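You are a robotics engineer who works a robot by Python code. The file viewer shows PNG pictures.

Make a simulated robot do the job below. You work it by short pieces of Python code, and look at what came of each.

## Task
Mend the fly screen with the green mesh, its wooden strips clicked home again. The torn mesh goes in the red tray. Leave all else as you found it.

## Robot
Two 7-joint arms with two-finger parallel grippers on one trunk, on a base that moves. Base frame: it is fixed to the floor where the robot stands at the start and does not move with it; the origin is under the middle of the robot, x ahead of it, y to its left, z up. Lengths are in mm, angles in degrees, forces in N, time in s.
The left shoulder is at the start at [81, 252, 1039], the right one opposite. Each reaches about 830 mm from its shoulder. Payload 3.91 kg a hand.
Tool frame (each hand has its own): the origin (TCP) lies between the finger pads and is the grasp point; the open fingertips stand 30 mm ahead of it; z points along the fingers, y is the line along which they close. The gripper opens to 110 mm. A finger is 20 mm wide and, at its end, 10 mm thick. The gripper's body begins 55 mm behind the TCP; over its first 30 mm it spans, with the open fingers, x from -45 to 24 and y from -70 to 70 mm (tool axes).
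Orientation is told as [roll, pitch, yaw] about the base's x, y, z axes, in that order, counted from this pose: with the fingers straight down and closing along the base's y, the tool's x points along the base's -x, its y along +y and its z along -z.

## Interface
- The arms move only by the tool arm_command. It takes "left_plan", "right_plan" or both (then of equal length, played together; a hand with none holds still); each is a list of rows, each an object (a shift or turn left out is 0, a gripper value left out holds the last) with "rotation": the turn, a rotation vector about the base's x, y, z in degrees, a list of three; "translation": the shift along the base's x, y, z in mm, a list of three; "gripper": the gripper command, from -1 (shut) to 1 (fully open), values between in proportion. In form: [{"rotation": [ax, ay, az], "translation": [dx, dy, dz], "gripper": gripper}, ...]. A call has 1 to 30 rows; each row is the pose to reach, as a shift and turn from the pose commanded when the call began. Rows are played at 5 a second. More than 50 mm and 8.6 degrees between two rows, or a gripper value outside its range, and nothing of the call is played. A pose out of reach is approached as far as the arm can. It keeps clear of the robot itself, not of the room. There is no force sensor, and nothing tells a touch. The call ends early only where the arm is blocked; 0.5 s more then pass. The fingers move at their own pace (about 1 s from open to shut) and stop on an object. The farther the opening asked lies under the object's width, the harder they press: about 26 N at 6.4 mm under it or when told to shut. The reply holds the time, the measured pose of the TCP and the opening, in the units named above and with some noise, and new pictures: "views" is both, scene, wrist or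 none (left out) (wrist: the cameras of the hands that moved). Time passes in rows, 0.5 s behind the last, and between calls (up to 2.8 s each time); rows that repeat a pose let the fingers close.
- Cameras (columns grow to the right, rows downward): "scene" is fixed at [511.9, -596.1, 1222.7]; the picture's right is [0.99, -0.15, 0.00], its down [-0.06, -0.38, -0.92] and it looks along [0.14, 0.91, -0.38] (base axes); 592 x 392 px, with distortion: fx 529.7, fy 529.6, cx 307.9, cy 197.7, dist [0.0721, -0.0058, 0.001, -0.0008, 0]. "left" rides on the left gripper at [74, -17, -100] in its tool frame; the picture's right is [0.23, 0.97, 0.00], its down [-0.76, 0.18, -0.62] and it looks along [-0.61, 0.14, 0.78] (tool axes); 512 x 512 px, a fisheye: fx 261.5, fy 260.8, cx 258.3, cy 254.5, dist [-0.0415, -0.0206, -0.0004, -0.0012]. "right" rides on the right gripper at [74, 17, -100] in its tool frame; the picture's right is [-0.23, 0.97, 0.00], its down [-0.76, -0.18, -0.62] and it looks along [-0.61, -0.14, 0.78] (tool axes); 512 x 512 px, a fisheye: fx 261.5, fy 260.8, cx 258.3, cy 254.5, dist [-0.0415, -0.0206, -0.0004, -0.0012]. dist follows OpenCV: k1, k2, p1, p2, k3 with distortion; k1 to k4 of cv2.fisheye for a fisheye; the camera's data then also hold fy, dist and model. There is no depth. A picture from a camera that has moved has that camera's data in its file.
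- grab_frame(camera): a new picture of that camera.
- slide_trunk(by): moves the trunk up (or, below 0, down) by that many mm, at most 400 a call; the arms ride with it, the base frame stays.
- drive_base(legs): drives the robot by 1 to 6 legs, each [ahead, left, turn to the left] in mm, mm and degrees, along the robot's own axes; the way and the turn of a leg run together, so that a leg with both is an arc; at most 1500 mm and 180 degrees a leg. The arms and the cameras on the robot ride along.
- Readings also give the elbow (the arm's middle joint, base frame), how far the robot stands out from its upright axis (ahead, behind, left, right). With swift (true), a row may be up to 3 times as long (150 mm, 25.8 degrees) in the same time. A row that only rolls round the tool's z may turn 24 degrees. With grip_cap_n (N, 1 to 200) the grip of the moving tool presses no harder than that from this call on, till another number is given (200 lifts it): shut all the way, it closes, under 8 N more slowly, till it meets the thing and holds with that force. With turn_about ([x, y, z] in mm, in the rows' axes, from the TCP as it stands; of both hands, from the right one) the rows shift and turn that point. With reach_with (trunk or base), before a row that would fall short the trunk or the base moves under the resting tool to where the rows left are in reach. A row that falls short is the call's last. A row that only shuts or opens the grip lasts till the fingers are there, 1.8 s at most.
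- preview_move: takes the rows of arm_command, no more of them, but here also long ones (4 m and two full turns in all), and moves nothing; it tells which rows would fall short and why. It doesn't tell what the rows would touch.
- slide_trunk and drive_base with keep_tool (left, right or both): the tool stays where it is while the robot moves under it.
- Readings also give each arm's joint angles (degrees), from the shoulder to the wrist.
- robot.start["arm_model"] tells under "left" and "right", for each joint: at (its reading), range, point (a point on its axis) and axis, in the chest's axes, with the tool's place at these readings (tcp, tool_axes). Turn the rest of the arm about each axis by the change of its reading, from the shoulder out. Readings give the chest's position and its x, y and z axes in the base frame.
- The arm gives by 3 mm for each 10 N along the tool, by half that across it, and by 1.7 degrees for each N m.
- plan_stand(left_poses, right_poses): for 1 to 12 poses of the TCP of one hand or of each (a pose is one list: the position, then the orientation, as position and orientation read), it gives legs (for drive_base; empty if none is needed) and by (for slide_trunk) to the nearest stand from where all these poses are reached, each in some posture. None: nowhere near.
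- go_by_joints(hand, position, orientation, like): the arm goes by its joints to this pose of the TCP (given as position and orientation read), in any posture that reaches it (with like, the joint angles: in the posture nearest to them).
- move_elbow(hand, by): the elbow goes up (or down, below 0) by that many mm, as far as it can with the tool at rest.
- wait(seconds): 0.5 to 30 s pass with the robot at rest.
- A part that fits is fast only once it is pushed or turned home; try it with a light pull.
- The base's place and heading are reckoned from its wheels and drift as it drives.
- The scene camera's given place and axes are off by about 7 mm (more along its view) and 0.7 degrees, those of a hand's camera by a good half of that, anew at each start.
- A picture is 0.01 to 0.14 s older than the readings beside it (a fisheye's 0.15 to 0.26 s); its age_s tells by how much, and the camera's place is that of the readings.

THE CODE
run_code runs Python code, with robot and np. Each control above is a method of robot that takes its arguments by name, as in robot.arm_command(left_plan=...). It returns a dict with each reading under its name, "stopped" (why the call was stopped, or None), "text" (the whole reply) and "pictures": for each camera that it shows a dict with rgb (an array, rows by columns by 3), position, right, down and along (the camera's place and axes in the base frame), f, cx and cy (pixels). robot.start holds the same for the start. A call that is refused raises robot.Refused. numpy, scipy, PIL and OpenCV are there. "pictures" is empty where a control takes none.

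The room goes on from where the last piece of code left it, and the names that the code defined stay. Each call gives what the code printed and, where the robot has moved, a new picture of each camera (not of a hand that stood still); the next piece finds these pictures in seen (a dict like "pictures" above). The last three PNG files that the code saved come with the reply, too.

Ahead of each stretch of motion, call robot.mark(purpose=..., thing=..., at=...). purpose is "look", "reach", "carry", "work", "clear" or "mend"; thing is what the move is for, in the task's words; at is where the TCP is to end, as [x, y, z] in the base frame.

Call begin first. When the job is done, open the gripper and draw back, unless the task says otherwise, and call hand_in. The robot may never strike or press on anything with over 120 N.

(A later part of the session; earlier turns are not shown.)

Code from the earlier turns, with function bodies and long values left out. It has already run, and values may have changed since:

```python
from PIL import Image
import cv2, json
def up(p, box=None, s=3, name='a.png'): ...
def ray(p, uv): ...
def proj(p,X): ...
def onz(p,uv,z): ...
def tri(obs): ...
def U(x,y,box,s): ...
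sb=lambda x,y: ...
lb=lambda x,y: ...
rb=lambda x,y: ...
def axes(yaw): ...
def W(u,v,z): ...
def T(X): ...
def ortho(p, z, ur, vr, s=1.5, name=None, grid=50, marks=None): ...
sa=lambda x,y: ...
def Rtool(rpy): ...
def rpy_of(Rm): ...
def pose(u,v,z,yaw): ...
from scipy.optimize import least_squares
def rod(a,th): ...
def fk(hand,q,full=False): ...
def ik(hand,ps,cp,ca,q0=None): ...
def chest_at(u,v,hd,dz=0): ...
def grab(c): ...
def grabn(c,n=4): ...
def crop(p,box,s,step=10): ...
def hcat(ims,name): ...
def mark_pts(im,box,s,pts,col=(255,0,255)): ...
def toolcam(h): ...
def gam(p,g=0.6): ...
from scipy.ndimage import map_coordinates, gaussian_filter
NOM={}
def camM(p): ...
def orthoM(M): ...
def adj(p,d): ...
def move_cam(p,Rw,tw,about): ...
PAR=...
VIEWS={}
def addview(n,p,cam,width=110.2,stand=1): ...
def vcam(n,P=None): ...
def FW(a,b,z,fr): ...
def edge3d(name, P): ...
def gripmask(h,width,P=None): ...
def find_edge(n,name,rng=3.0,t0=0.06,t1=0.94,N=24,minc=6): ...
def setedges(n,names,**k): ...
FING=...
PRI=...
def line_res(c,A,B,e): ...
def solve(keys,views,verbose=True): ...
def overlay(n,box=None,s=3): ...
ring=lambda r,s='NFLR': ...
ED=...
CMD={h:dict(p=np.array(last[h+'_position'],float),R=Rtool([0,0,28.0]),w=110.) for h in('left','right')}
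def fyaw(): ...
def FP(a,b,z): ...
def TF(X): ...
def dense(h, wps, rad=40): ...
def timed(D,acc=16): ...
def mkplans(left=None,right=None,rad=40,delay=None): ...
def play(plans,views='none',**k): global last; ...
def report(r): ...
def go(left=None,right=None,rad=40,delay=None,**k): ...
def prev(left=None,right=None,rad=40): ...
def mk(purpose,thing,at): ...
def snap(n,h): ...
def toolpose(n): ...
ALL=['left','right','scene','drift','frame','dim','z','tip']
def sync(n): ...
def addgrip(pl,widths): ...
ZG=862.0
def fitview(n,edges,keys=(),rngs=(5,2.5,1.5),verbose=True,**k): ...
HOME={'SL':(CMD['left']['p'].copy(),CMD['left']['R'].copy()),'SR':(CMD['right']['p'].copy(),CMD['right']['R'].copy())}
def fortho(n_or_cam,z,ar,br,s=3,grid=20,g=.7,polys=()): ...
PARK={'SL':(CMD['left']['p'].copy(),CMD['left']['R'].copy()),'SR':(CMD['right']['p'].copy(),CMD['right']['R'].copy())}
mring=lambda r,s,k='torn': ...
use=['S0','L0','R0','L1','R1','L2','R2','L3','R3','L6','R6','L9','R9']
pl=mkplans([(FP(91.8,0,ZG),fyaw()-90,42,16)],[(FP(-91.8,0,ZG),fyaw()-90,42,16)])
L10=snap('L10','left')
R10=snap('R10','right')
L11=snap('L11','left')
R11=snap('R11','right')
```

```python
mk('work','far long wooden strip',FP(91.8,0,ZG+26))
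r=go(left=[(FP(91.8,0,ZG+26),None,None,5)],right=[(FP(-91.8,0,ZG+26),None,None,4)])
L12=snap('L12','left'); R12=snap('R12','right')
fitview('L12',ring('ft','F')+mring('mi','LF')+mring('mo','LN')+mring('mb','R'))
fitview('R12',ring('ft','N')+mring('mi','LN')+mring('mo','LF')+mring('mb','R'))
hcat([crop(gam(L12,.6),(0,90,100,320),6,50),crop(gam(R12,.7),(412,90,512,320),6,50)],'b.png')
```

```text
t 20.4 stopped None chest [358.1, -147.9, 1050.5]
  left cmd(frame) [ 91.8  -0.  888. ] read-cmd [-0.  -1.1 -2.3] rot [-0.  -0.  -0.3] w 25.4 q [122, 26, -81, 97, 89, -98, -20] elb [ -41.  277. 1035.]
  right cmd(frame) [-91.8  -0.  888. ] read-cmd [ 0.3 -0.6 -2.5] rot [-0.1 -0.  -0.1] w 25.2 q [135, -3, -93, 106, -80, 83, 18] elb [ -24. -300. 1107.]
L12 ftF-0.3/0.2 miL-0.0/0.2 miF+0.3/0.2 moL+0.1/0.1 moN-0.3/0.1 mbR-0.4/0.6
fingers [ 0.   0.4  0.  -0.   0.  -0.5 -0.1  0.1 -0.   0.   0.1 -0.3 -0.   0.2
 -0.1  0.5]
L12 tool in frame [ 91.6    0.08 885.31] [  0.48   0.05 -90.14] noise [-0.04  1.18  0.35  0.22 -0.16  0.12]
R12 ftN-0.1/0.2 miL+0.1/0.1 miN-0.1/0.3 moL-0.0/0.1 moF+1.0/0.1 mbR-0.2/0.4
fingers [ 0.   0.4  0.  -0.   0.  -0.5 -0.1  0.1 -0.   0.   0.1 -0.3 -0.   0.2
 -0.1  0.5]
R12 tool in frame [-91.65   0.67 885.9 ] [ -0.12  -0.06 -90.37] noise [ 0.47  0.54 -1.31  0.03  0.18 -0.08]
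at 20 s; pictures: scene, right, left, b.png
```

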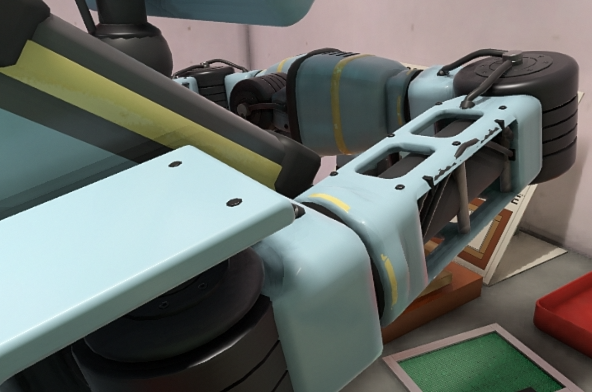

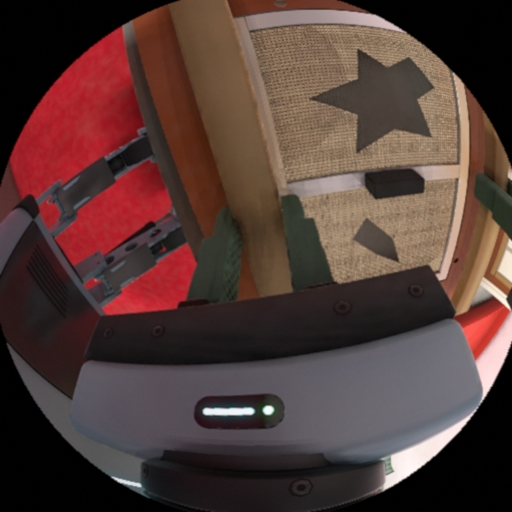

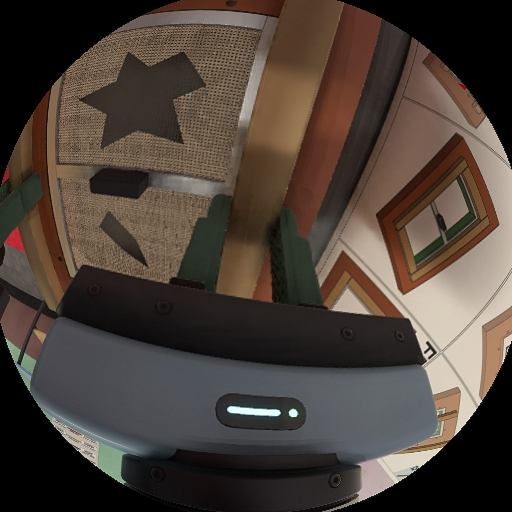

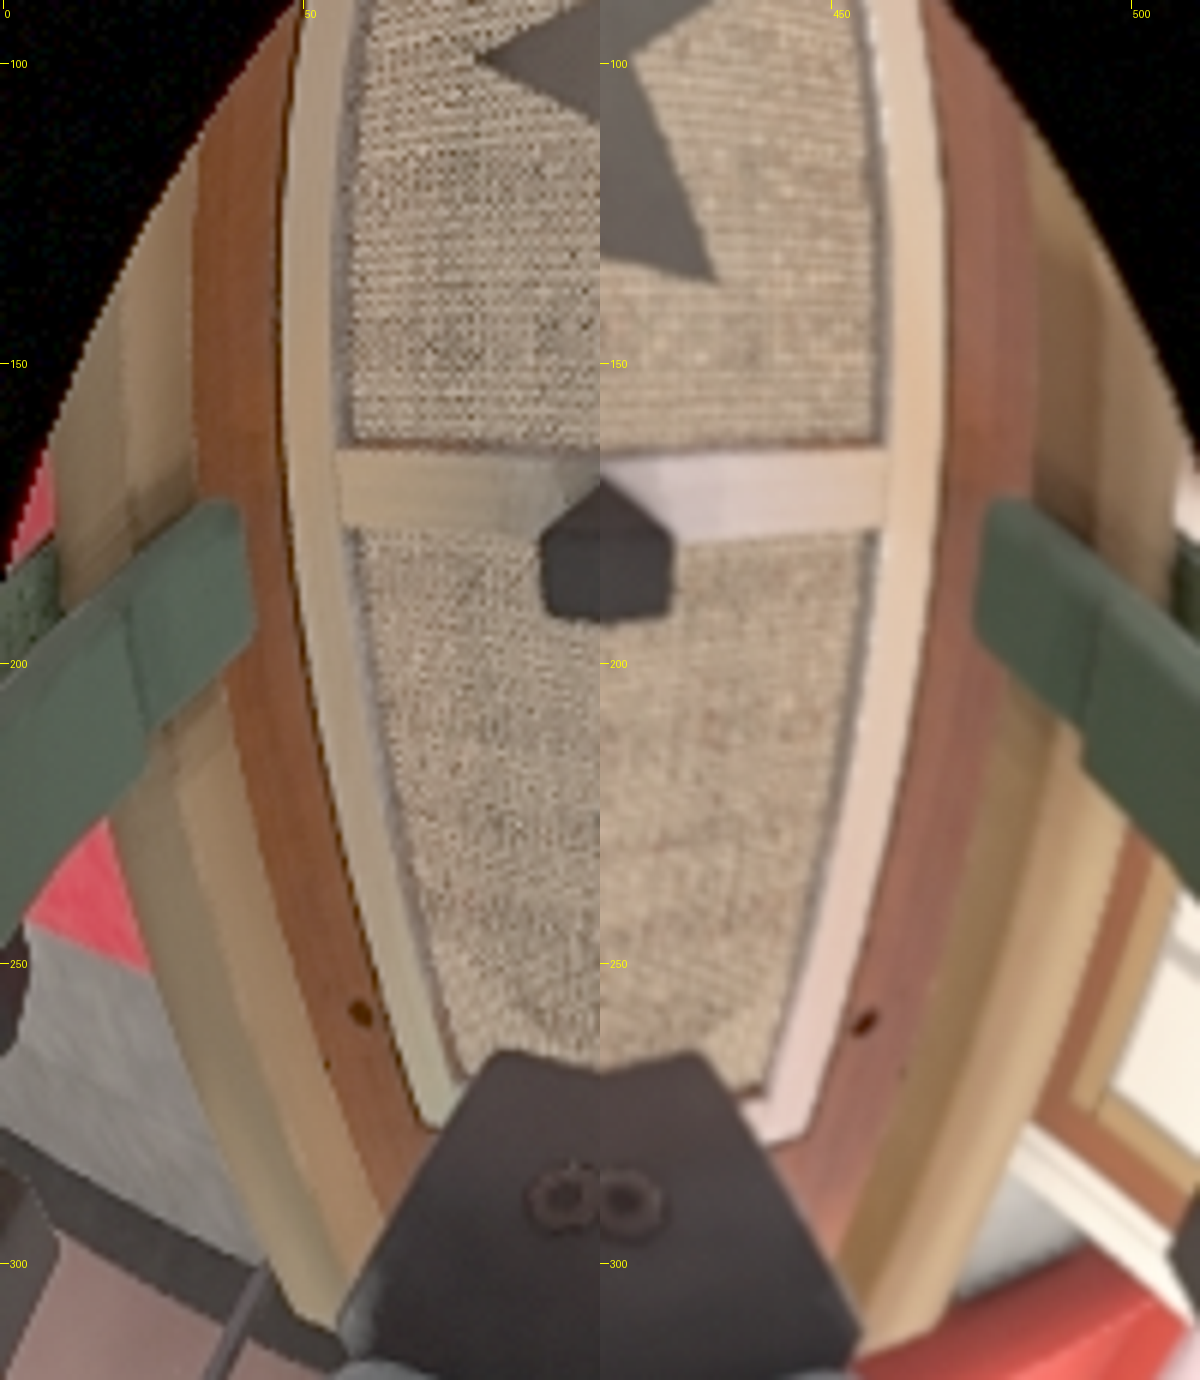

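```python
mk('carry','long wooden strips',FP(-122,0,871))
r=go(left=[(FP(92,6,915),None,None,20),(FP(92,265,945),None,None)],right=[(FP(-120,0,888),None,None,14),(FP(-122,0,870.5),None,None,7)],rad=14)
L13=snap('L13','left'); R13=snap('R13','right')
fitview('R13',mring('mi','LN')+mring('mo','LN')+mring('mb','R'))
fortho('R13',853.5,(-160,0),(-120,170),4).save('a.png')
```

```text
t 22.8 stopped None chest [358.3, -147.4, 1051.3]
  left cmd(frame) [ 92. 265. 945.] read-cmd [ 0.7  0.2 -2.4] rot [-0.  -0.  -0.3] w 25.4 q [124, 60, -75, 98, 92, -105, -51] elb [-156.  432. 1050.]
  right cmd(frame) [-122.     0.   870.5] read-cmd [1.4 1.  1.1] rot [ 0.  -0.1 -0.2] w 25.2 q [134, -5, -94, 110, -81, 82, 24] elb [ -28. -292. 1101.]
R13 miL+0.0/0.1 miN+0.2/0.3 moN-0.2/0.3 mbR+0.0/0.2
fingers [ 0.   0.4  0.  -0.   0.  -0.5 -0.1  0.1 -0.   0.   0.1 -0.3 -0.   0.2
 -0.1  0.5]
R13 tool in frame [-121.27    0.34  872.45] [  0.18  -0.   -90.32] noise [-0.26  2.03 -0.1   0.05  0.04  0.13]
at 23 s; pictures: scene, right, left, a.png
```

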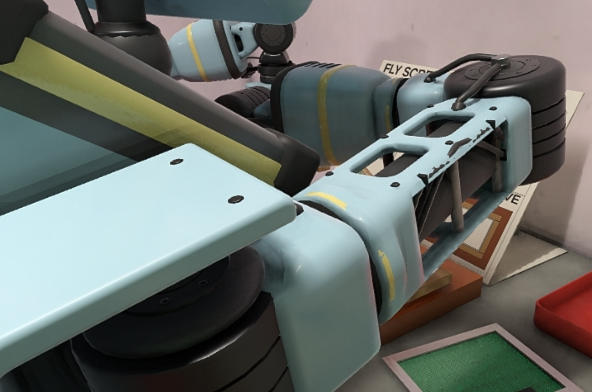

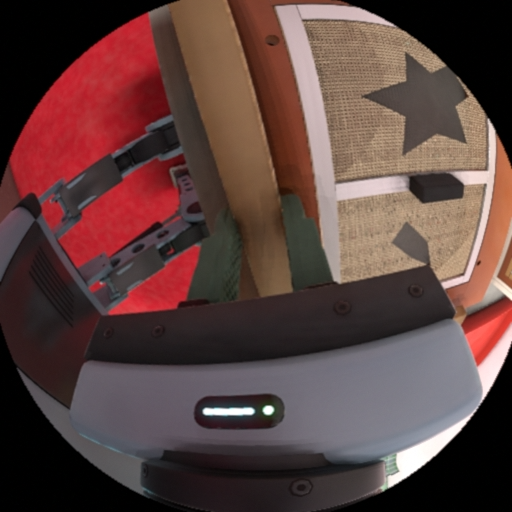

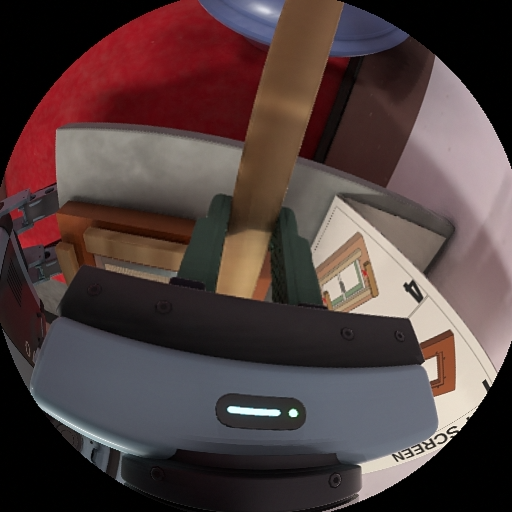

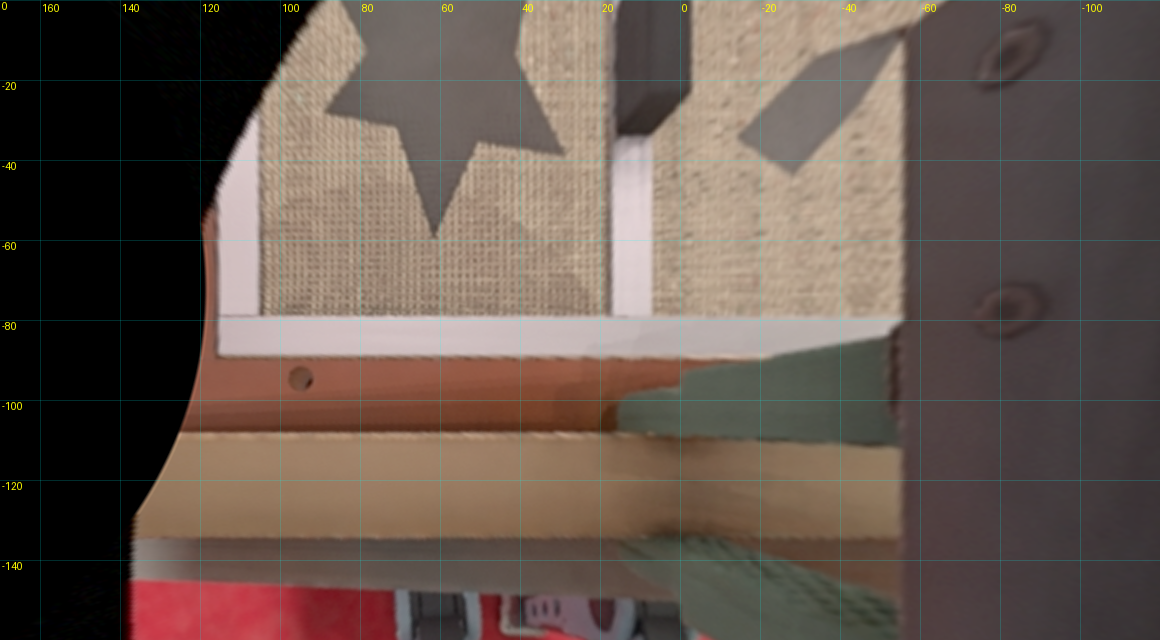

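```python
def grip(**w):
    return play({h+'_plan':[dict(gripper=x/55-1)] for h,x in w.items()})
PARK['LN']=(CMD['right']['p'].copy(),CMD['right']['R'].copy())
mk('clear','near long wooden strip',FP(-122,0,915))
r=grip(right=34)
R14=snap('R14','right'); fitview('R14',mring('mi','LN')+mring('mo','LN')+mring('mb','R'))
ims=[fortho('R13',854,(-160,-80),(-60,140),6),fortho('R14',854,(-160,-80),(-60,140),6)]
o=Image.new('RGB',(ims[0].width,ims[0].height*2)); o.paste(ims[0],(0,0)); o.paste(ims[1],(0,ims[0].height)); o.save('a.png')
# the handle of the torn mesh
hcat([fortho('R14',850,(-50,50),(-50,50),7),fortho('L12',850,(-50,50),(-50,50),7)],'b.png')
hcat([fortho('R6',850,(-50,50),(-50,50),7),fortho('L6',850,(-50,50),(-50,50),7)],'c.png')
```

```text
t 23.3 stopped None chest [358.6, -147.4, 1051.3]
  left cmd(frame) [ 92. 265. 945.] read-cmd [ 1.2 -0.1 -2.2] rot [-0.  -0.  -0.3] w 25.4 q [124, 60, -75, 98, 92, -105, -51] elb [-155.  428. 1051.]
  right cmd(frame) [-122.     0.   870.5] read-cmd [-0.3 -0.6 -2.5] rot [-0.  -0.1 -0.2] w 34.1 q [134, -5, -95, 110, -82, 81, 24] elb [ -26. -288. 1098.]
R14 miN+0.2/0.2 moN-0.2/0.2 mbR-0.1/0.3
fingers [ 0.   0.4  0.  -0.   0.  -0.5 -0.1  0.1 -0.   0.   0.1 -0.3 -0.   0.2
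 -0.1  0.5]
R14 tool in frame [-121.9    -0.96  868.29] [  0.2   -0.15 -90.21] noise [ 1.12  0.07  0.16 -0.   -0.03 -0.03]
at 23 s; pictures: scene, right, a.png, b.png, c.png
```

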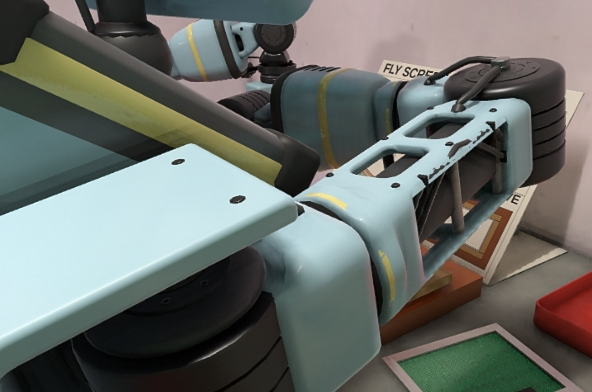

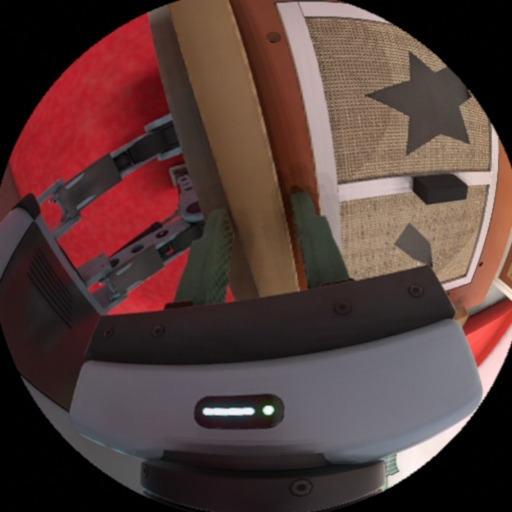

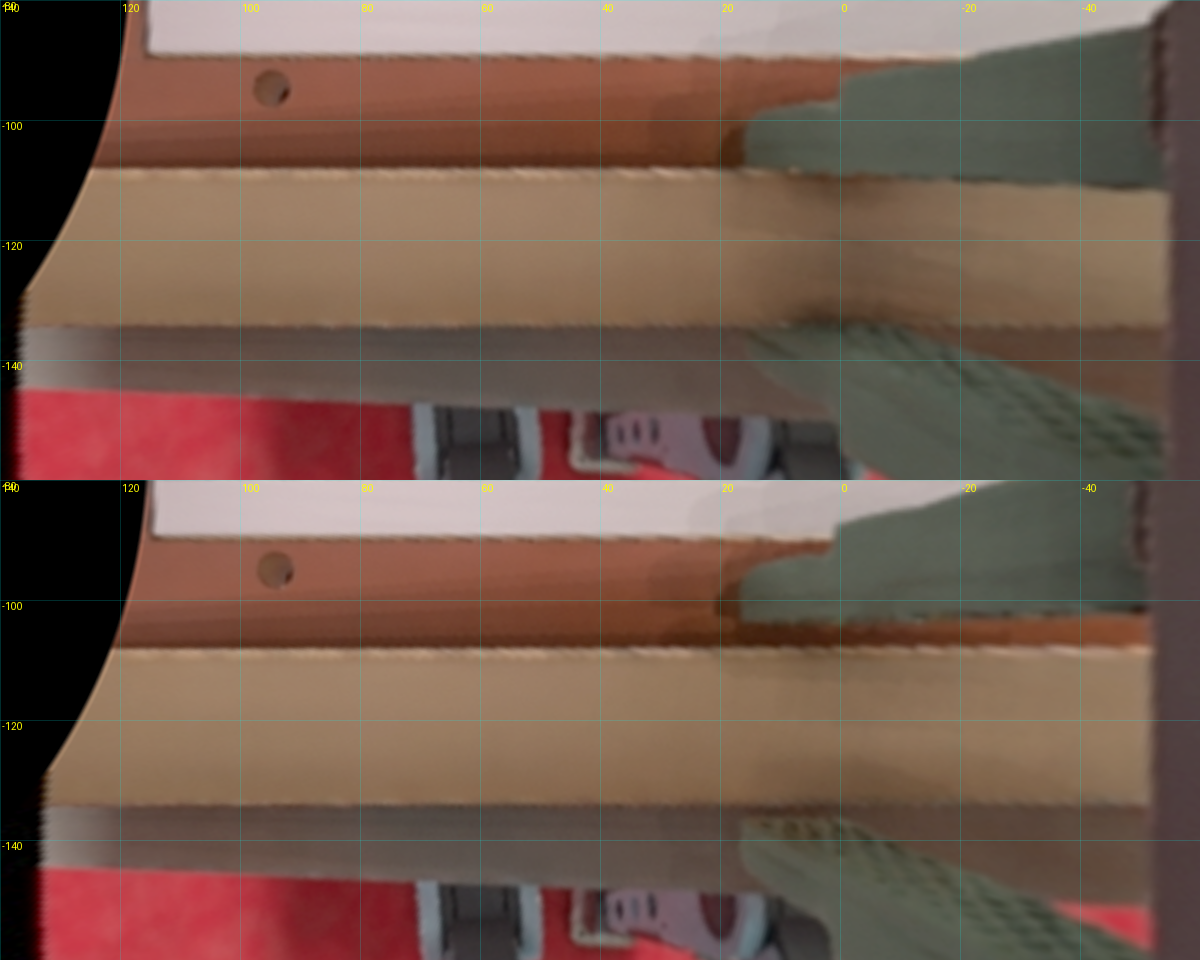

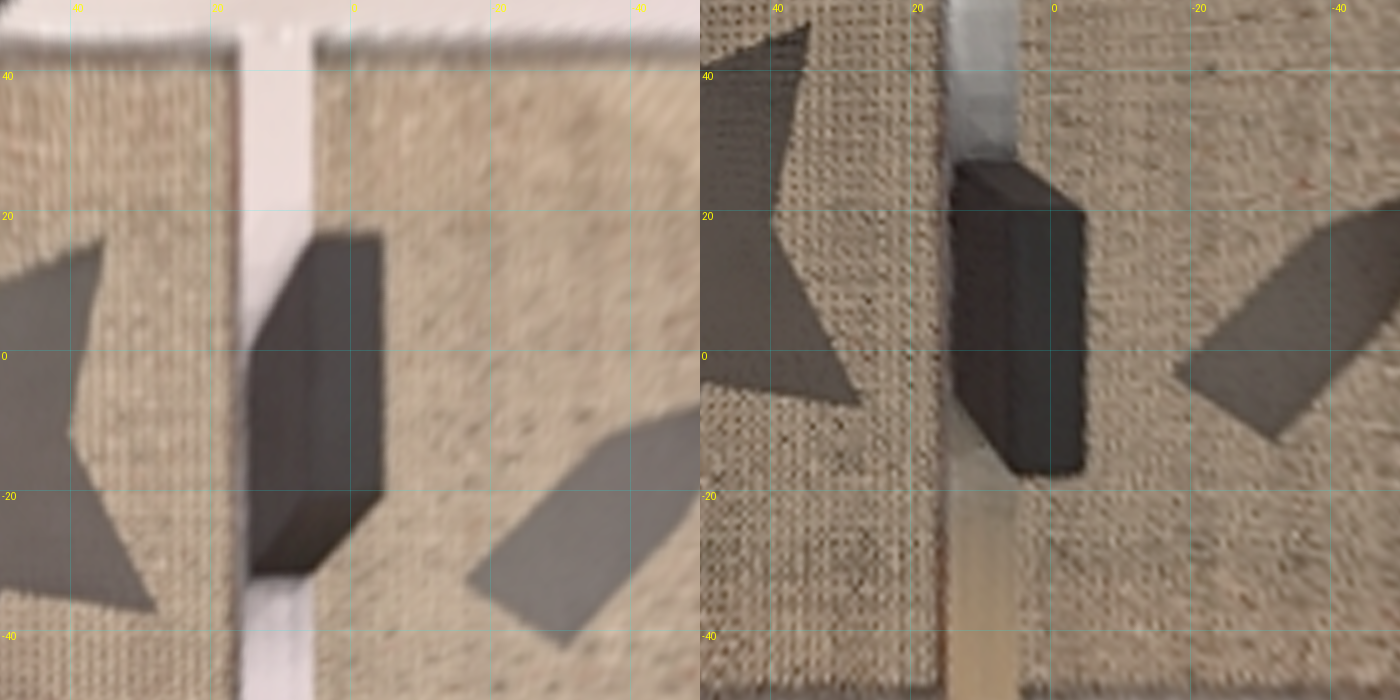

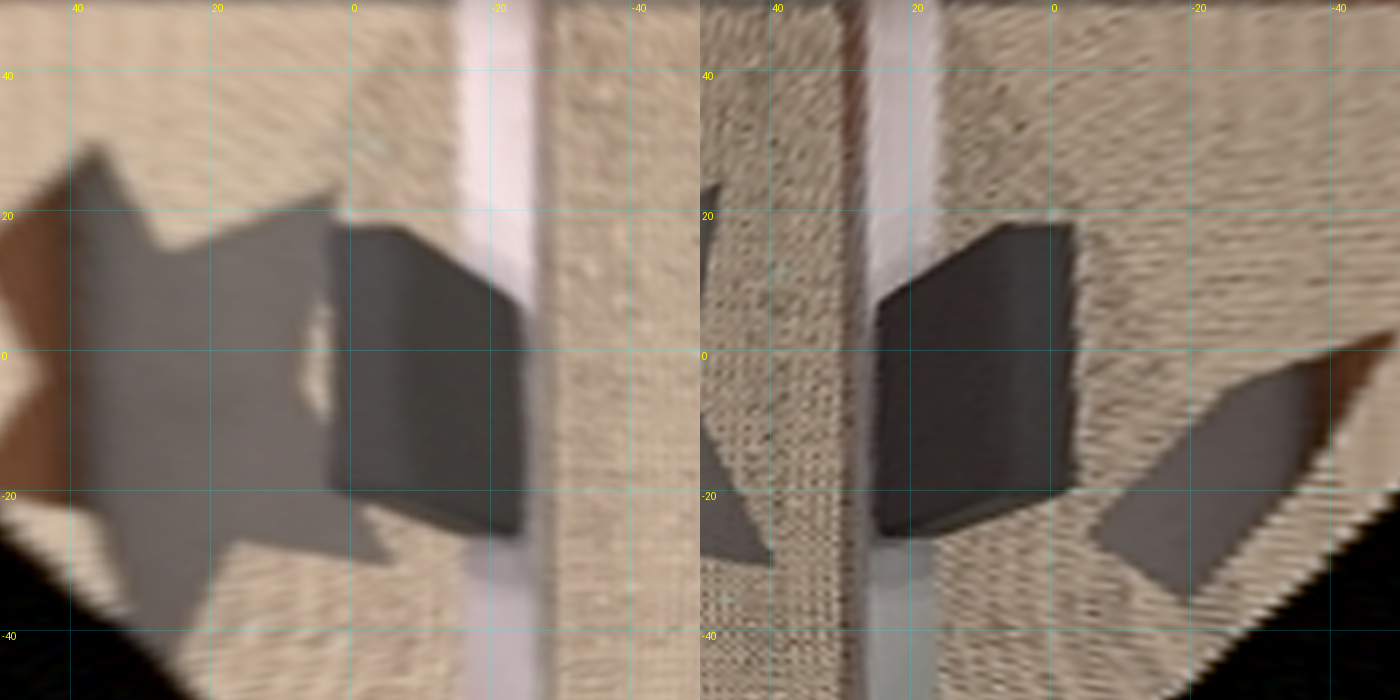

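```python
sync('R14')
mk('reach','torn mesh',FP(0,0,862))
r=go(right=[(FP(-121.5,-1,912),None,44,20),(FP(-10,0,915),fyaw()-5,36),(FP(0,0,890),fyaw(),34)],rad=18)
R15=snap('R15','right'); fitview('R15',mring('mi','LRN')+mring('mo','NF')+mring('mb','R')+ring('ft','F'))
fortho('R15',829,(-170,150),(-220,220),3).save('a.png')
```

```text
t 27.1 stopped None chest [358.5, -147.4, 1051.3]
  left cmd(frame) [ 92. 265. 945.] read-cmd [ 1.2 -0.2 -2.2] rot [-0.  -0.  -0.3] w 25.4 q [124, 60, -75, 98, 92, -105, -51] elb [-155.  428. 1051.]
  right cmd(frame) [ -0.  -0. 890.] read-cmd [-0.5  0.5  0.1] rot [-0.5  0.2  0.3] w 33.5 q [128, -2, -88, 90, -85, 92, -88] elb [ -21. -305. 1070.]
R15 miL+0.0/0.1 miR+0.3/0.1 miN-0.2/0.3 moN+0.4/0.2 moF+0.0/0.1 mbR-0.4/0.6
fingers [ 0.   0.4  0.  -0.   0.  -0.5 -0.1  0.1 -0.   0.   0.1 -0.3 -0.   0.2
 -0.1  0.5]
R15 tool in frame [ -1.12   0.57 888.79] [-0.17  0.38  0.09] noise [-1.81 -0.59 -1.78  0.08  0.19  0.01]
at 27 s; pictures: scene, right, a.png
```

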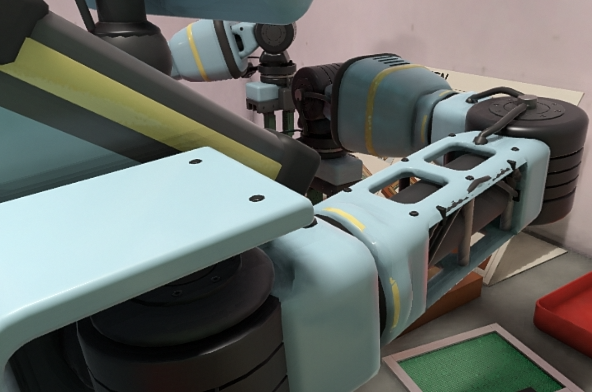

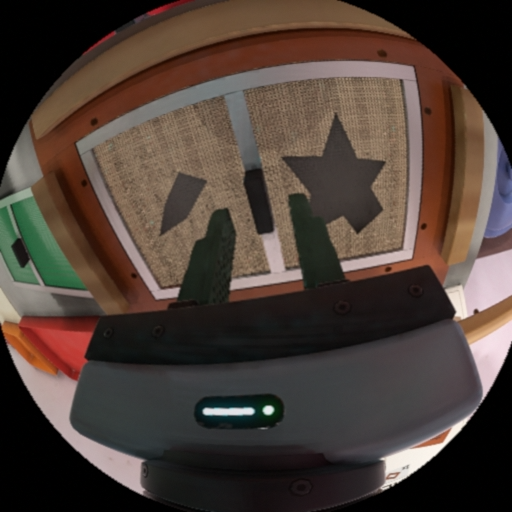

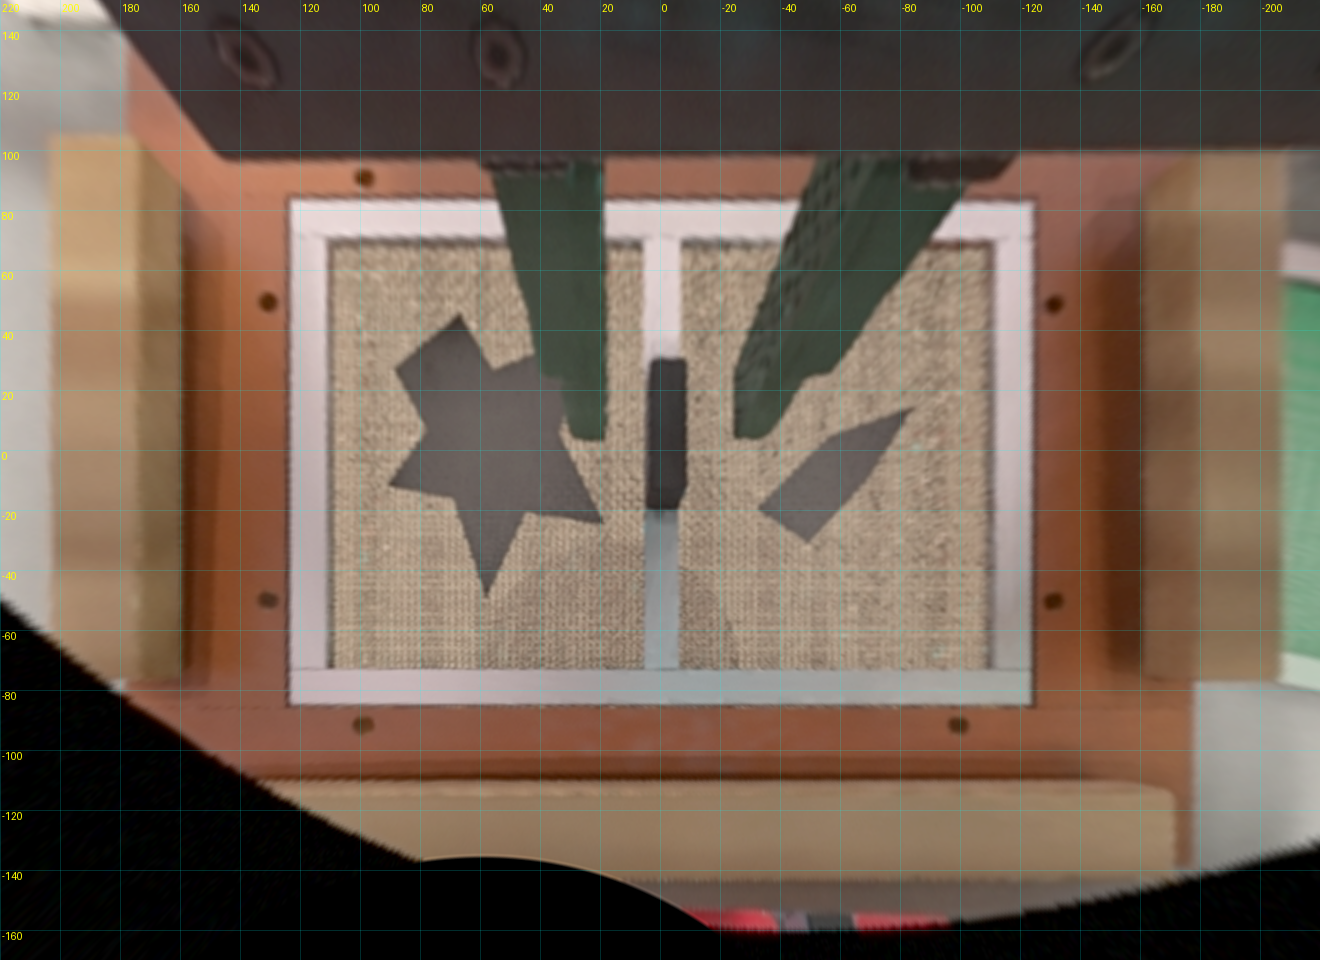

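```python
HOLES=[(sa*50,sb*132) for sa in(-1,1) for sb in(-1,1)]+[(sa*92,sb*100) for sa in(-1,1) for sb in(-1,1)]
def find_hole(n,ab,rng=4,s=8,minc=5):
    c=vcam(n); v=VIEWS[n]; z=PAR['z'][1]; hw=rng+6; N=int(2*hw*s)
    A,B=np.meshgrid(ab[0]+(np.arange(N)-N/2+.5)/s,ab[1]+(np.arange(N)-N/2+.5)/s,indexing='ij')
    o=FP(0,0,z); X=o+A[...,None]*(FP(1,0,z)-o)+B[...,None]*(FP(0,1,z)-o); px=proj(c,X.reshape(-1,3)).reshape(N,N,2).astype(np.float32)
    m=gripmask(v['cam'],v['width']); p0=proj(c,FP(*ab,z))[0]
    if not(6<p0[0]<505 and 6<p0[1]<505) or m[int(p0[1])-4:int(p0[1])+5,int(p0[0])-4:int(p0[0])+5].min()==0: return None
    im=cv2.remap(c['rgb'],px[...,0],px[...,1],cv2.INTER_CUBIC).astype(np.float32); im=gaussian_filter(im,(2,2,0))
    ga=np.gradient(im,axis=0); gb=np.gradient(im,axis=1); th=np.linspace(0,2*np.pi,32,endpoint=False)
    best=np.zeros((N,N)); G=[]
    ii,jj=np.meshgrid(np.arange(6*s,N-6*s),np.arange(6*s,N-6*s),indexing='ij')
    for t in th:
        g=np.linalg.norm(ga*np.cos(t)+gb*np.sin(t),axis=2); G.append(map_coordinates(g,[ii+3.45*s*np.cos(t),jj+3.45*s*np.sin(t)],order=1))
    sc=np.mean(np.sqrt(np.array(G)),0)**2*s; k=np.unravel_index(np.argmax(sc),sc.shape)
    if sc[k]<minc or min(k)==0 or max(k)==sc.shape[0]-1: return None
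    a,b=A[ii[k],jj[k]],B[ii[k],jj[k]]
    return proj(c,FP(a,b,z))[0],(a,b),sc[k]
def setholes(n,holes=None,verbose=False,**k):
    VIEWS[n]['pts']=[]
    for ab in holes or HOLES:
        f=find_hole(n,ab,**k)
        if f:
            VIEWS[n]['pts'].append((ab,f[0]))
            if verbose: print(n,ab,np.round(np.subtract(f[1],ab),2),round(f[2],1))
def solve(keys,views,verbose=True):
    keys=list(keys)+['n_'+n for n in views if VIEWS[n]['cam']!='scene']
    x0=np.concatenate([PAR[k] for k in keys]); glob='left' in keys
    def unpack(x):
        P=dict(PAR); i=0
        for k in keys: P[k]=x[i:i+len(PAR[k])]; i+=len(PAR[k])
        return P
    rc={}
    for n in views:
        c=dict(VIEWS[n]['p']); c.update(right=np.array([1,0,0.]),down=np.array([0,1,0.]),along=np.array([0,0,1.]))
        rc[n]=[ray(c,e) for _,e in VIEWS[n]['obs']]
    rob=lambda r:np.sign(r)*np.sqrt(np.log1p((r/.6)**2))*.6
    def f(x,rep=False):
        P=unpack(x); res=[]
        for n in views:
            c=vcam(n,P); M=camM(c); rr=[]
            for (nm,e),d in zip(VIEWS[n]['obs'],rc[n]):
                A,B=edge3d(nm,P); nr=np.cross(A-c['position'],B-c['position']); nr/=np.linalg.norm(nr)
                r=(d@(M@nr))*c['f']
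                if rep: rr.append(''.join(nm[:2])+'%+.1f/%.1f'%(np.median(r),r.std()))
                res.append(rob(r)/0.3/np.sqrt(max(len(r)/3,1)))
            for ab,uv in VIEWS[n].get('pts',[]):
                r=proj(c,FW(*ab,P['z'][1],P['frame']))[0]-uv; res.append(rob(r)/0.25)
                if rep: rr.append('h%s%s'%(ab,r.round(1)))
            if rep: print(n,' '.join(rr))
        if glob:
            fr=[(proj(adj(NOM[h],P[h]),[sx*P['tip'][0],y,P['tip'][1]])[0]-uv) for h,(sx,y),uv in FING]; res.append(np.ravel(fr)/0.4)
            if rep: print('fingers',np.ravel(fr).round(1))
        for k in keys:
            if k in PRI: res.append((P[k]-PRI[k][0])/np.array(PRI[k][1]))
            elif k.startswith('n_'): res.append(P[k]/np.array([1.]*3+[.12]*3))
        return np.concatenate(res)
    s=least_squares(f,x0,max_nfev=30); PAR.update(unpack(s.x))
    if verbose:
        f(s.x,True); sd=np.sqrt(np.diag(np.linalg.pinv(s.jac.T@s.jac))); i=0
        for k in keys:
            if not k.startswith('n_'): print(k,PAR[k],'+-',sd[i:i+len(PAR[k])])
            i+=len(PAR[k])
for n,hs in(('R15',None),('L6',[(-50,132)]),('R6',[(-50,-132)]),('R13',[(-92,100),(92,-100)]),('L9',[(50,132)]),('R9',[(-50,132)]),('L12',[(-92,-100)]),('R12',[(92,-100)])): setholes(n,hs,True)
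PRI['mdim']=(np.array([85,125,12,6,829]),[1,1,.3,.3,3])
use=['S0','L0','R0','L1','R1','L2','R2','L3','R3','L6','R6','L9','R9','R13','R15','L12','R12']
ED['R15']=mring('mi','LRN')+mring('mo','NFLR')+mring('mb','R')+ring('ft','R')
for rg in(2.5,1.5):
    for n in use: setedges(n,ED[n],rng=rg,minc=3)
    solve(ALL+['torn','mdim'],use,rg==1.5)
p,Rm=toolpose('R15'); print(TF(p),rpy_of(Rm)-[0,0,fyaw()])
hcat([fortho('R1',800,(100,330),(-640,-200),2),fortho('R1',835,(100,330),(-640,-200),2)],'a.png')
hcat([fortho('S0',800,(100,400),(-500,-200),2),fortho('S0',835,(100,400),(-500,-200),2)],'b.png')
hcat([fortho('R15',835,(100,450),(-640,-200),2),fortho('R6',835,(100,450),(-640,-200),2)],'c.png')
```

```text
R15 (-50, -132) [-0.56  1.56] 23.6
R15 (-50, 132) [-0.19 -1.94] 24.7
R15 (50, -132) [-2.06  1.06] 27.3
R15 (50, 132) [-1.31 -2.06] 45.8
R15 (-92, -100) [0.31 0.94] 31.4
R15 (-92, 100) [ 0.44 -1.56] 30.6
L6 (-50, 132) [-0.19  0.06] 58.2
R6 (-50, -132) [-0.44 -0.44] 27.5
R13 (-92, 100) [-0.56 -0.94] 35.4
R13 (92, -100) [-0.81 -0.31] 39.0
S0 ftN+0.1/0.0 ftF-0.1/0.4 ftR-0.1/0.1 fbN-0.1/0.0 fbR+0.1/0.1 soN+0.1/0.1 soF+0.0/0.1 soL-0.0/0.1 soR-0.1/0.1 siN-0.4/0.1 siF+0.1/0.0 siL+0.1/0.1 siR+0.1/0.2
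L0 ftN+0.2/0.1 ftL-0.1/0.1 fbL+0.1/0.2 soN+0.1/0.1 soL+0.3/0.1 siN-0.7/0.3 siL-0.4/0.1 siR+0.1/0.1
R0 ftN+0.0/0.1 ftL-0.1/0.1 fbN+0.2/0.0 soN-0.1/0.0 soL+0.1/0.1 siL-0.0/0.1
L1 ftF+0.1/0.2 ftL-0.0/0.4 soF-0.2/0.2 soL+0.3/0.3 siF+0.1/0.2 siL-0.4/0.4
R1 ftN-0.4/0.1 ftF+0.2/0.6 ftL+0.1/0.1 ftR-0.1/0.1 soN-0.2/0.3 soF-0.1/0.1 soL+0.3/0.2 soR+0.3/0.4 siN+1.4/0.4 siF+0.2/0.0 siL-0.1/0.3 siR-0.3/0.3
L2 ftL-0.1/0.1 soN-0.0/0.1 soF-0.2/0.4 soL+0.1/0.2 siN-0.1/0.4 siF+0.4/0.1 siL-0.1/0.3 siR-0.4/0.4 miL+0.3/0.5 miN+0.1/0.4 mbR+0.0/0.4
R2 ftR-0.0/0.1 soN-0.1/0.2 soF-0.1/0.0 soR+0.0/0.2 siN+0.1/0.1 siF-0.0/0.0 siL-0.7/0.3 siR+0.0/0.5 miR-0.0/0.3 miN+0.1/0.6 mbL+0.1/0.3
L3 ftL+0.0/0.2 soN-0.3/0.2 soL+0.2/0.2 siN+0.2/0.1 siL-0.4/0.5
R3 ftR-0.0/0.1 soN+0.0/0.2 soR+0.1/0.2 siN+0.1/0.1 siR-0.1/0.1
L6 soN-0.0/0.2 siN+0.3/0.1 siF+0.1/0.1 miL-0.1/0.2 miN-0.3/0.2 moL-0.1/0.3 mbR+0.1/0.6 h(-50, 132)[0.1 0.1]
R6 ftR+0.1/0.1 soN-0.0/0.1 soF-0.1/0.0 siN+0.6/0.2 siF+0.0/0.1 miR-0.1/0.1 miN-0.2/0.3 moR+0.1/0.4 mbL-0.1/0.5 h(-50, -132)[0.1 0.2]
L9 ftF-0.0/0.1 soN+0.1/0.2 soF-0.1/0.3 siF+0.1/0.2 miL-0.2/0.2 miF-0.0/0.6 moL+0.1/0.1 mbR+0.0/0.6
R9 ftN+0.1/0.1 soN-0.3/0.1 soF-0.2/0.7 siN+0.2/0.5 siF+0.2/0.5 miL-0.0/0.1 miN+0.3/0.6 moL+0.1/0.2 mbR-0.1/0.3
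R13 miL-0.0/0.1 miN+0.2/0.2 moN-0.1/0.3 mbR+0.0/0.3 h(-92, 100)[ 0.1 -0.1] h(92, -100)[0. 0.]
R15 miL-0.1/0.1 miR-0.2/0.1 miN-0.2/0.3 moN+0.3/0.1 moF-0.1/0.1 moL-0.3/0.1 moR+0.1/0.1 mbR+0.3/0.6 ftR+0.2/0.5 h(-50, -132)[-0.  0.] h(-50, 132)[0.1 0.1] h(50, -132)[0.3 0. ] h(50, 132)[0.1 0.1] h(-92, -100)[ 0.  -0.3] h(-92, 100)[ 0.1 -0.2]
L12 ftF-0.1/0.2 miL-0.1/0.1 miF+0.1/0.3 moL+0.1/0.1 moN-0.0/0.1 mbR+0.1/0.6
R12 ftN-0.0/0.1 miL+0.0/0.1 miN-0.1/0.3 moL+0.0/0.1 moF+0.1/0.1 mbR-0.0/0.5
fingers [ 0.1  0.5  0.2  0.   0.  -0.6 -0.1  0.1  0.1  0.1  0.2 -0.3 -0.1  0.3
 -0.1  0.6]
left [ 4.78  1.26 -1.44 -0.13 -0.03 -0.45] +- [0.27 0.49 0.58 0.1  0.08 0.07]
right [-1.22  1.67 -0.16  0.18 -0.05 -0.24] +- [0.24 0.46 0.57 0.08 0.07 0.07]
scene [ 5.07  3.42  0.94 -0.04 -0.24  0.46] +- [2.17 1.75 1.66 0.1  0.15 0.09]
drift [-5.31  5.87  0.79] +- [0.94 1.01 0.12]
frame [ 137.51 -171.93    0.62] +- [0.29 0.29 0.08]
dim [139.88 180.   104.68 145.03  25.98] +- [0.15 0.16 0.11 0.13 0.06]
z [798.48 829.61 844.12] +- [0.81 0.74 0.74]
tip [ 9.55 30.17] +- [0.1  0.63]
torn [ 137.41 -172.14    0.64] +- [0.3  0.29 0.08]
mdim [ 84.81 124.73  11.8    5.84 828.96] +- [0.09 0.09 0.06 0.12 0.74]
[ -1.02   1.4  890.6 ] [-0.3   0.29  0.17]
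at 27 s; pictures: a.png, b.png, c.png
```

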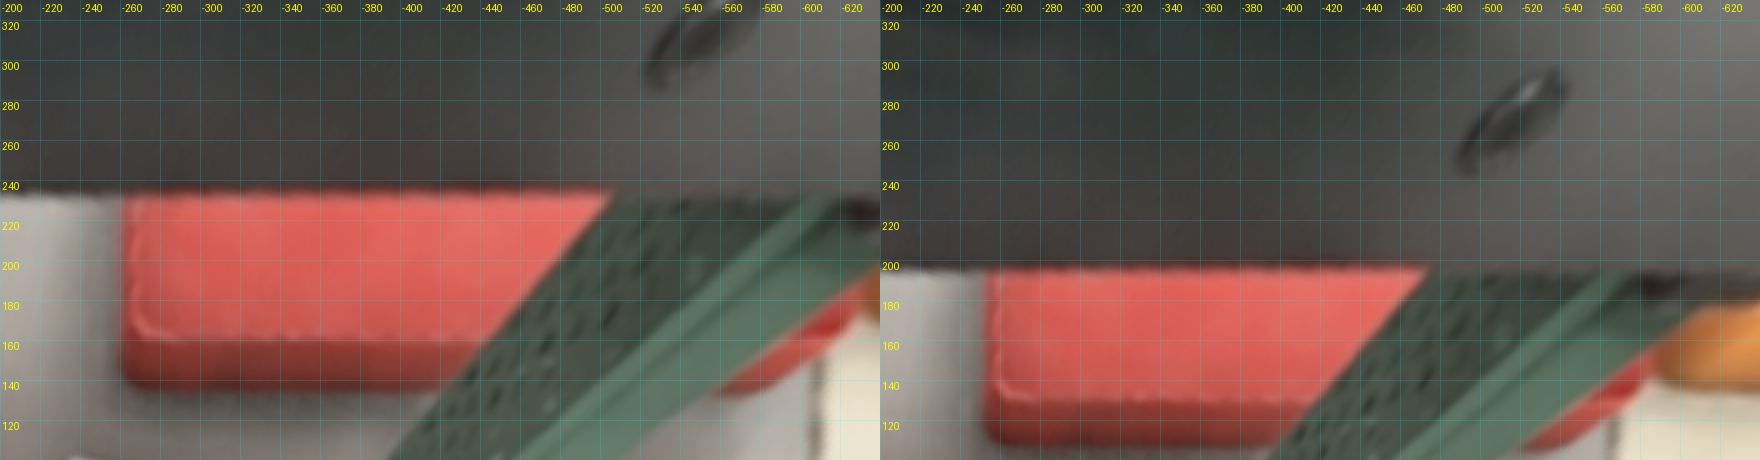

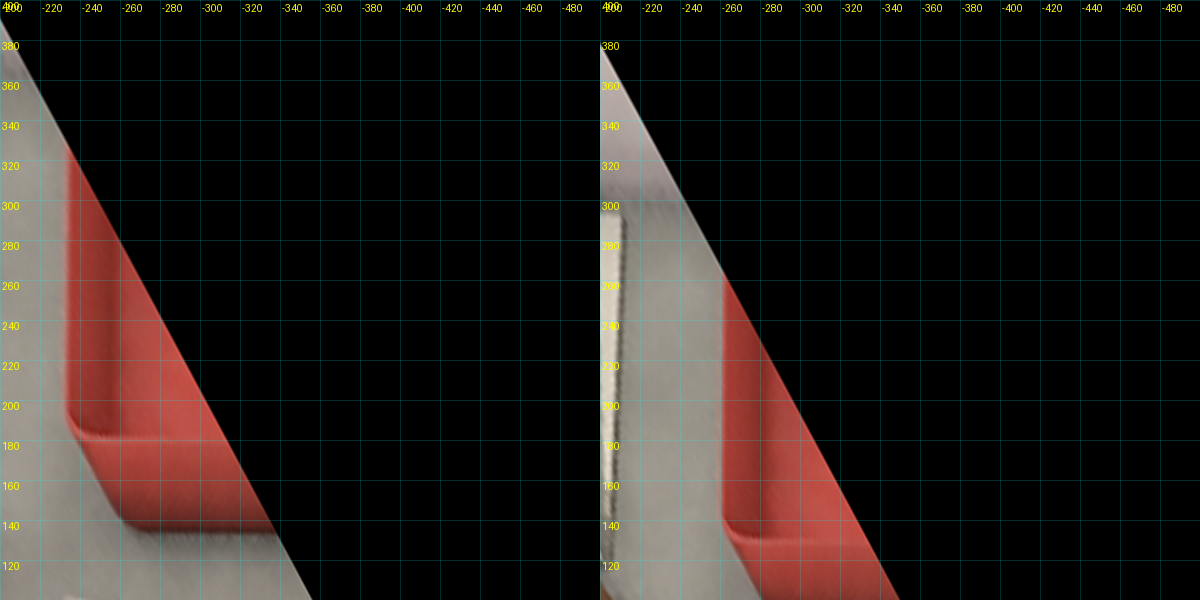

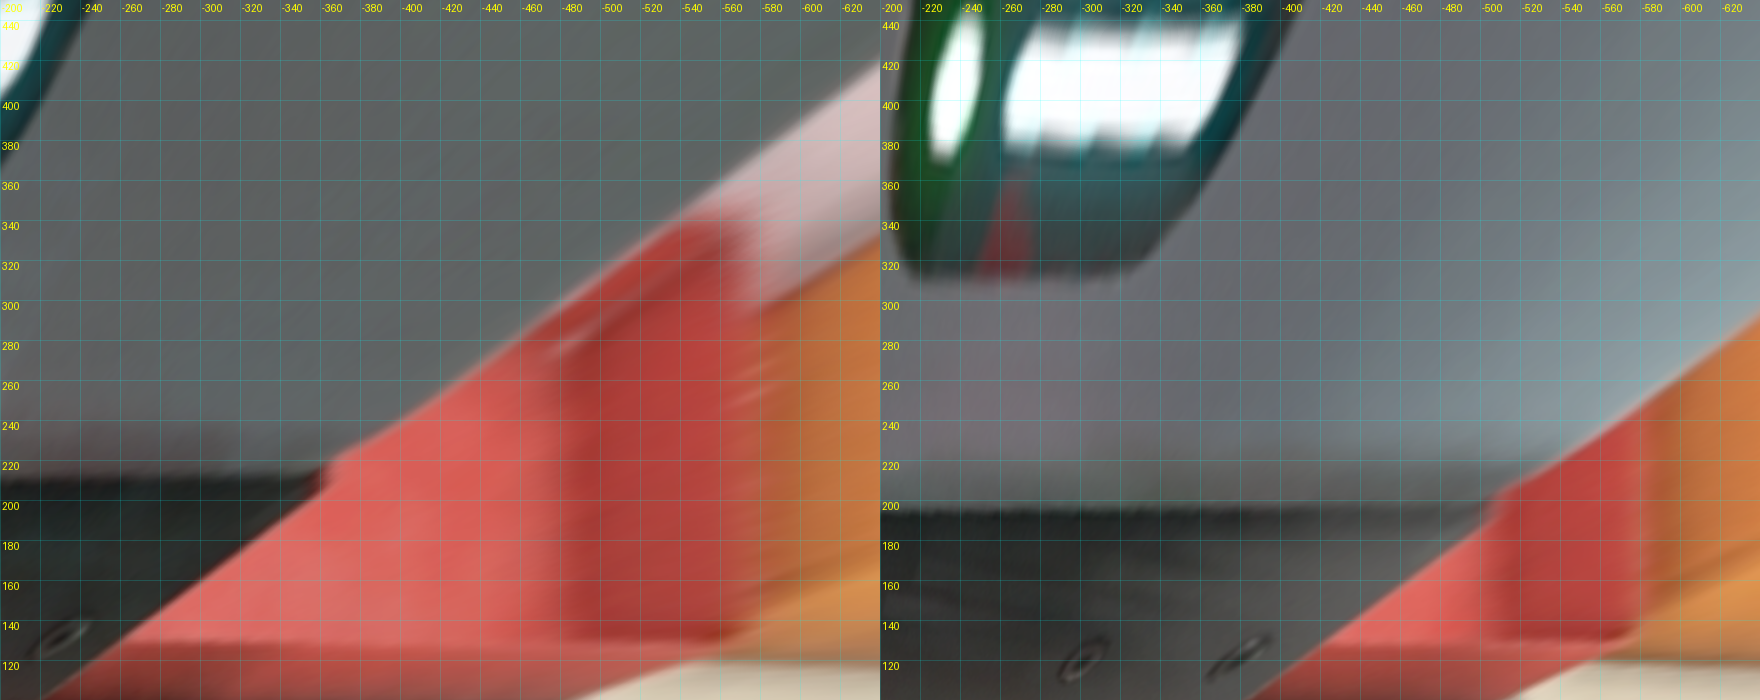

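```python
sync('R15')
pl=mkplans(None,[(FP(0,-0.2,862),fyaw(),24,16)])
r=play(addgrip(pl,{'right':0}))
R16=snap('R16','right')
def fitview(n,edges,keys=(),rngs=(5,2.5,1.5),holes=None,verbose=True,**k):
    ED[n]=edges
    for i,rg in enumerate(rngs):
        setedges(n,edges,rng=rg,minc=3,**k)
        if holes is not None: setholes(n,holes or None,rng=5 if i==0 else 2.5)
        solve(list(keys),[n],verbose and i==len(rngs)-1)
    p,Rm=toolpose(n); print(n,'tool in frame',TF(p),rpy_of(Rm)-[0,0,fyaw()],'noise',PAR['n_'+n])
fitview('R16',mring('mi','LRN')+mring('mo','NLR'),holes=[])
HOME['M']=toolpose('R16')
prev(None,[(FP(0,0,925),None,None,20),(FP(236,-420,925),None,None),(FP(236,-420,841),None,None)])
```

```text
t 28.6 stopped None chest [358.5, -147.4, 1051.1]
  left cmd(frame) [ 91.9 265.7 945. ] read-cmd [ 1.2 -0.2 -2.1] rot [-0.  -0.  -0.3] w 25.4 q [124, 60, -75, 98, 92, -105, -51] elb [-154.  429. 1051.]
  right cmd(frame) [ -0.   -0.2 862. ] read-cmd [ 0.5 -0.3 -0.7] rot [ 0.4  0.  -0.1] w 11.2 q [127, -1, -92, 91, -87, 88, -88] elb [ -18. -311. 1060.]
R16 miL+0.3/0.1 miR+0.2/0.6 miN-0.2/0.2 moN+0.4/0.1 moL-0.0/0.1 moR+0.5/0.1 h(-50, -132)[-0.4  0.1] h(-50, 132)[-0.4  0. ] h(50, -132)[-0.1  0. ] h(50, 132)[-0.3  0.3] h(-92, -100)[-0.3  0.2]
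R16 tool in frame [ -0.28  -0.36 862.16] [ 0.4  -0.19 -0.34] noise [-1.42 -0.89  0.92  0.07  0.15 -0.05]
rows 18
every row is in reach
at 29 s; pictures: scene, right
```

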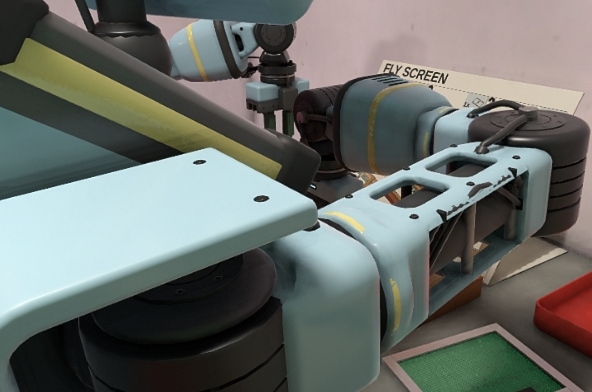

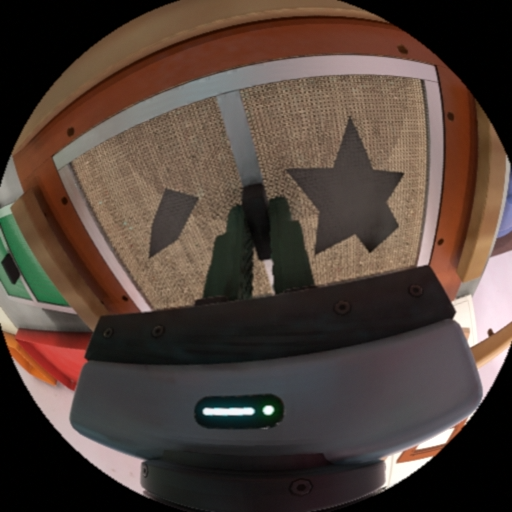

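```python
mk('carry','torn mesh',FP(236,-420,841))
r=go(right=[(FP(0,-0.2,874),None,None,7),(FP(0,-0.2,925),None,None,24)],rad=5)
R17=snap('R17','right')
hcat([crop(gam(R16,.7),(0,0,512,400),2,50).resize((900,703)),crop(gam(R17,.7),(0,0,512,400),2,50).resize((900,703))],'a.png')
```

```text
t 30.0 stopped None chest [358.6, -147.4, 1051.1]
  left cmd(frame) [ 91.9 265.7 945. ] read-cmd [ 1.2 -0.2 -2.2] rot [-0.  -0.  -0.3] w 25.4 q [124, 60, -75, 98, 92, -105, -51] elb [-154.  429. 1051.]
  right cmd(frame) [ -0.   -0.2 925. ] read-cmd [ 1.1  0.5 -0.8] rot [ 0.4  0.1 -0. ] w 0.0 q [132, -2, -86, 89, -82, 93, -89] elb [ -23. -306. 1090.]
at 30 s; pictures: scene, right, a.png
```

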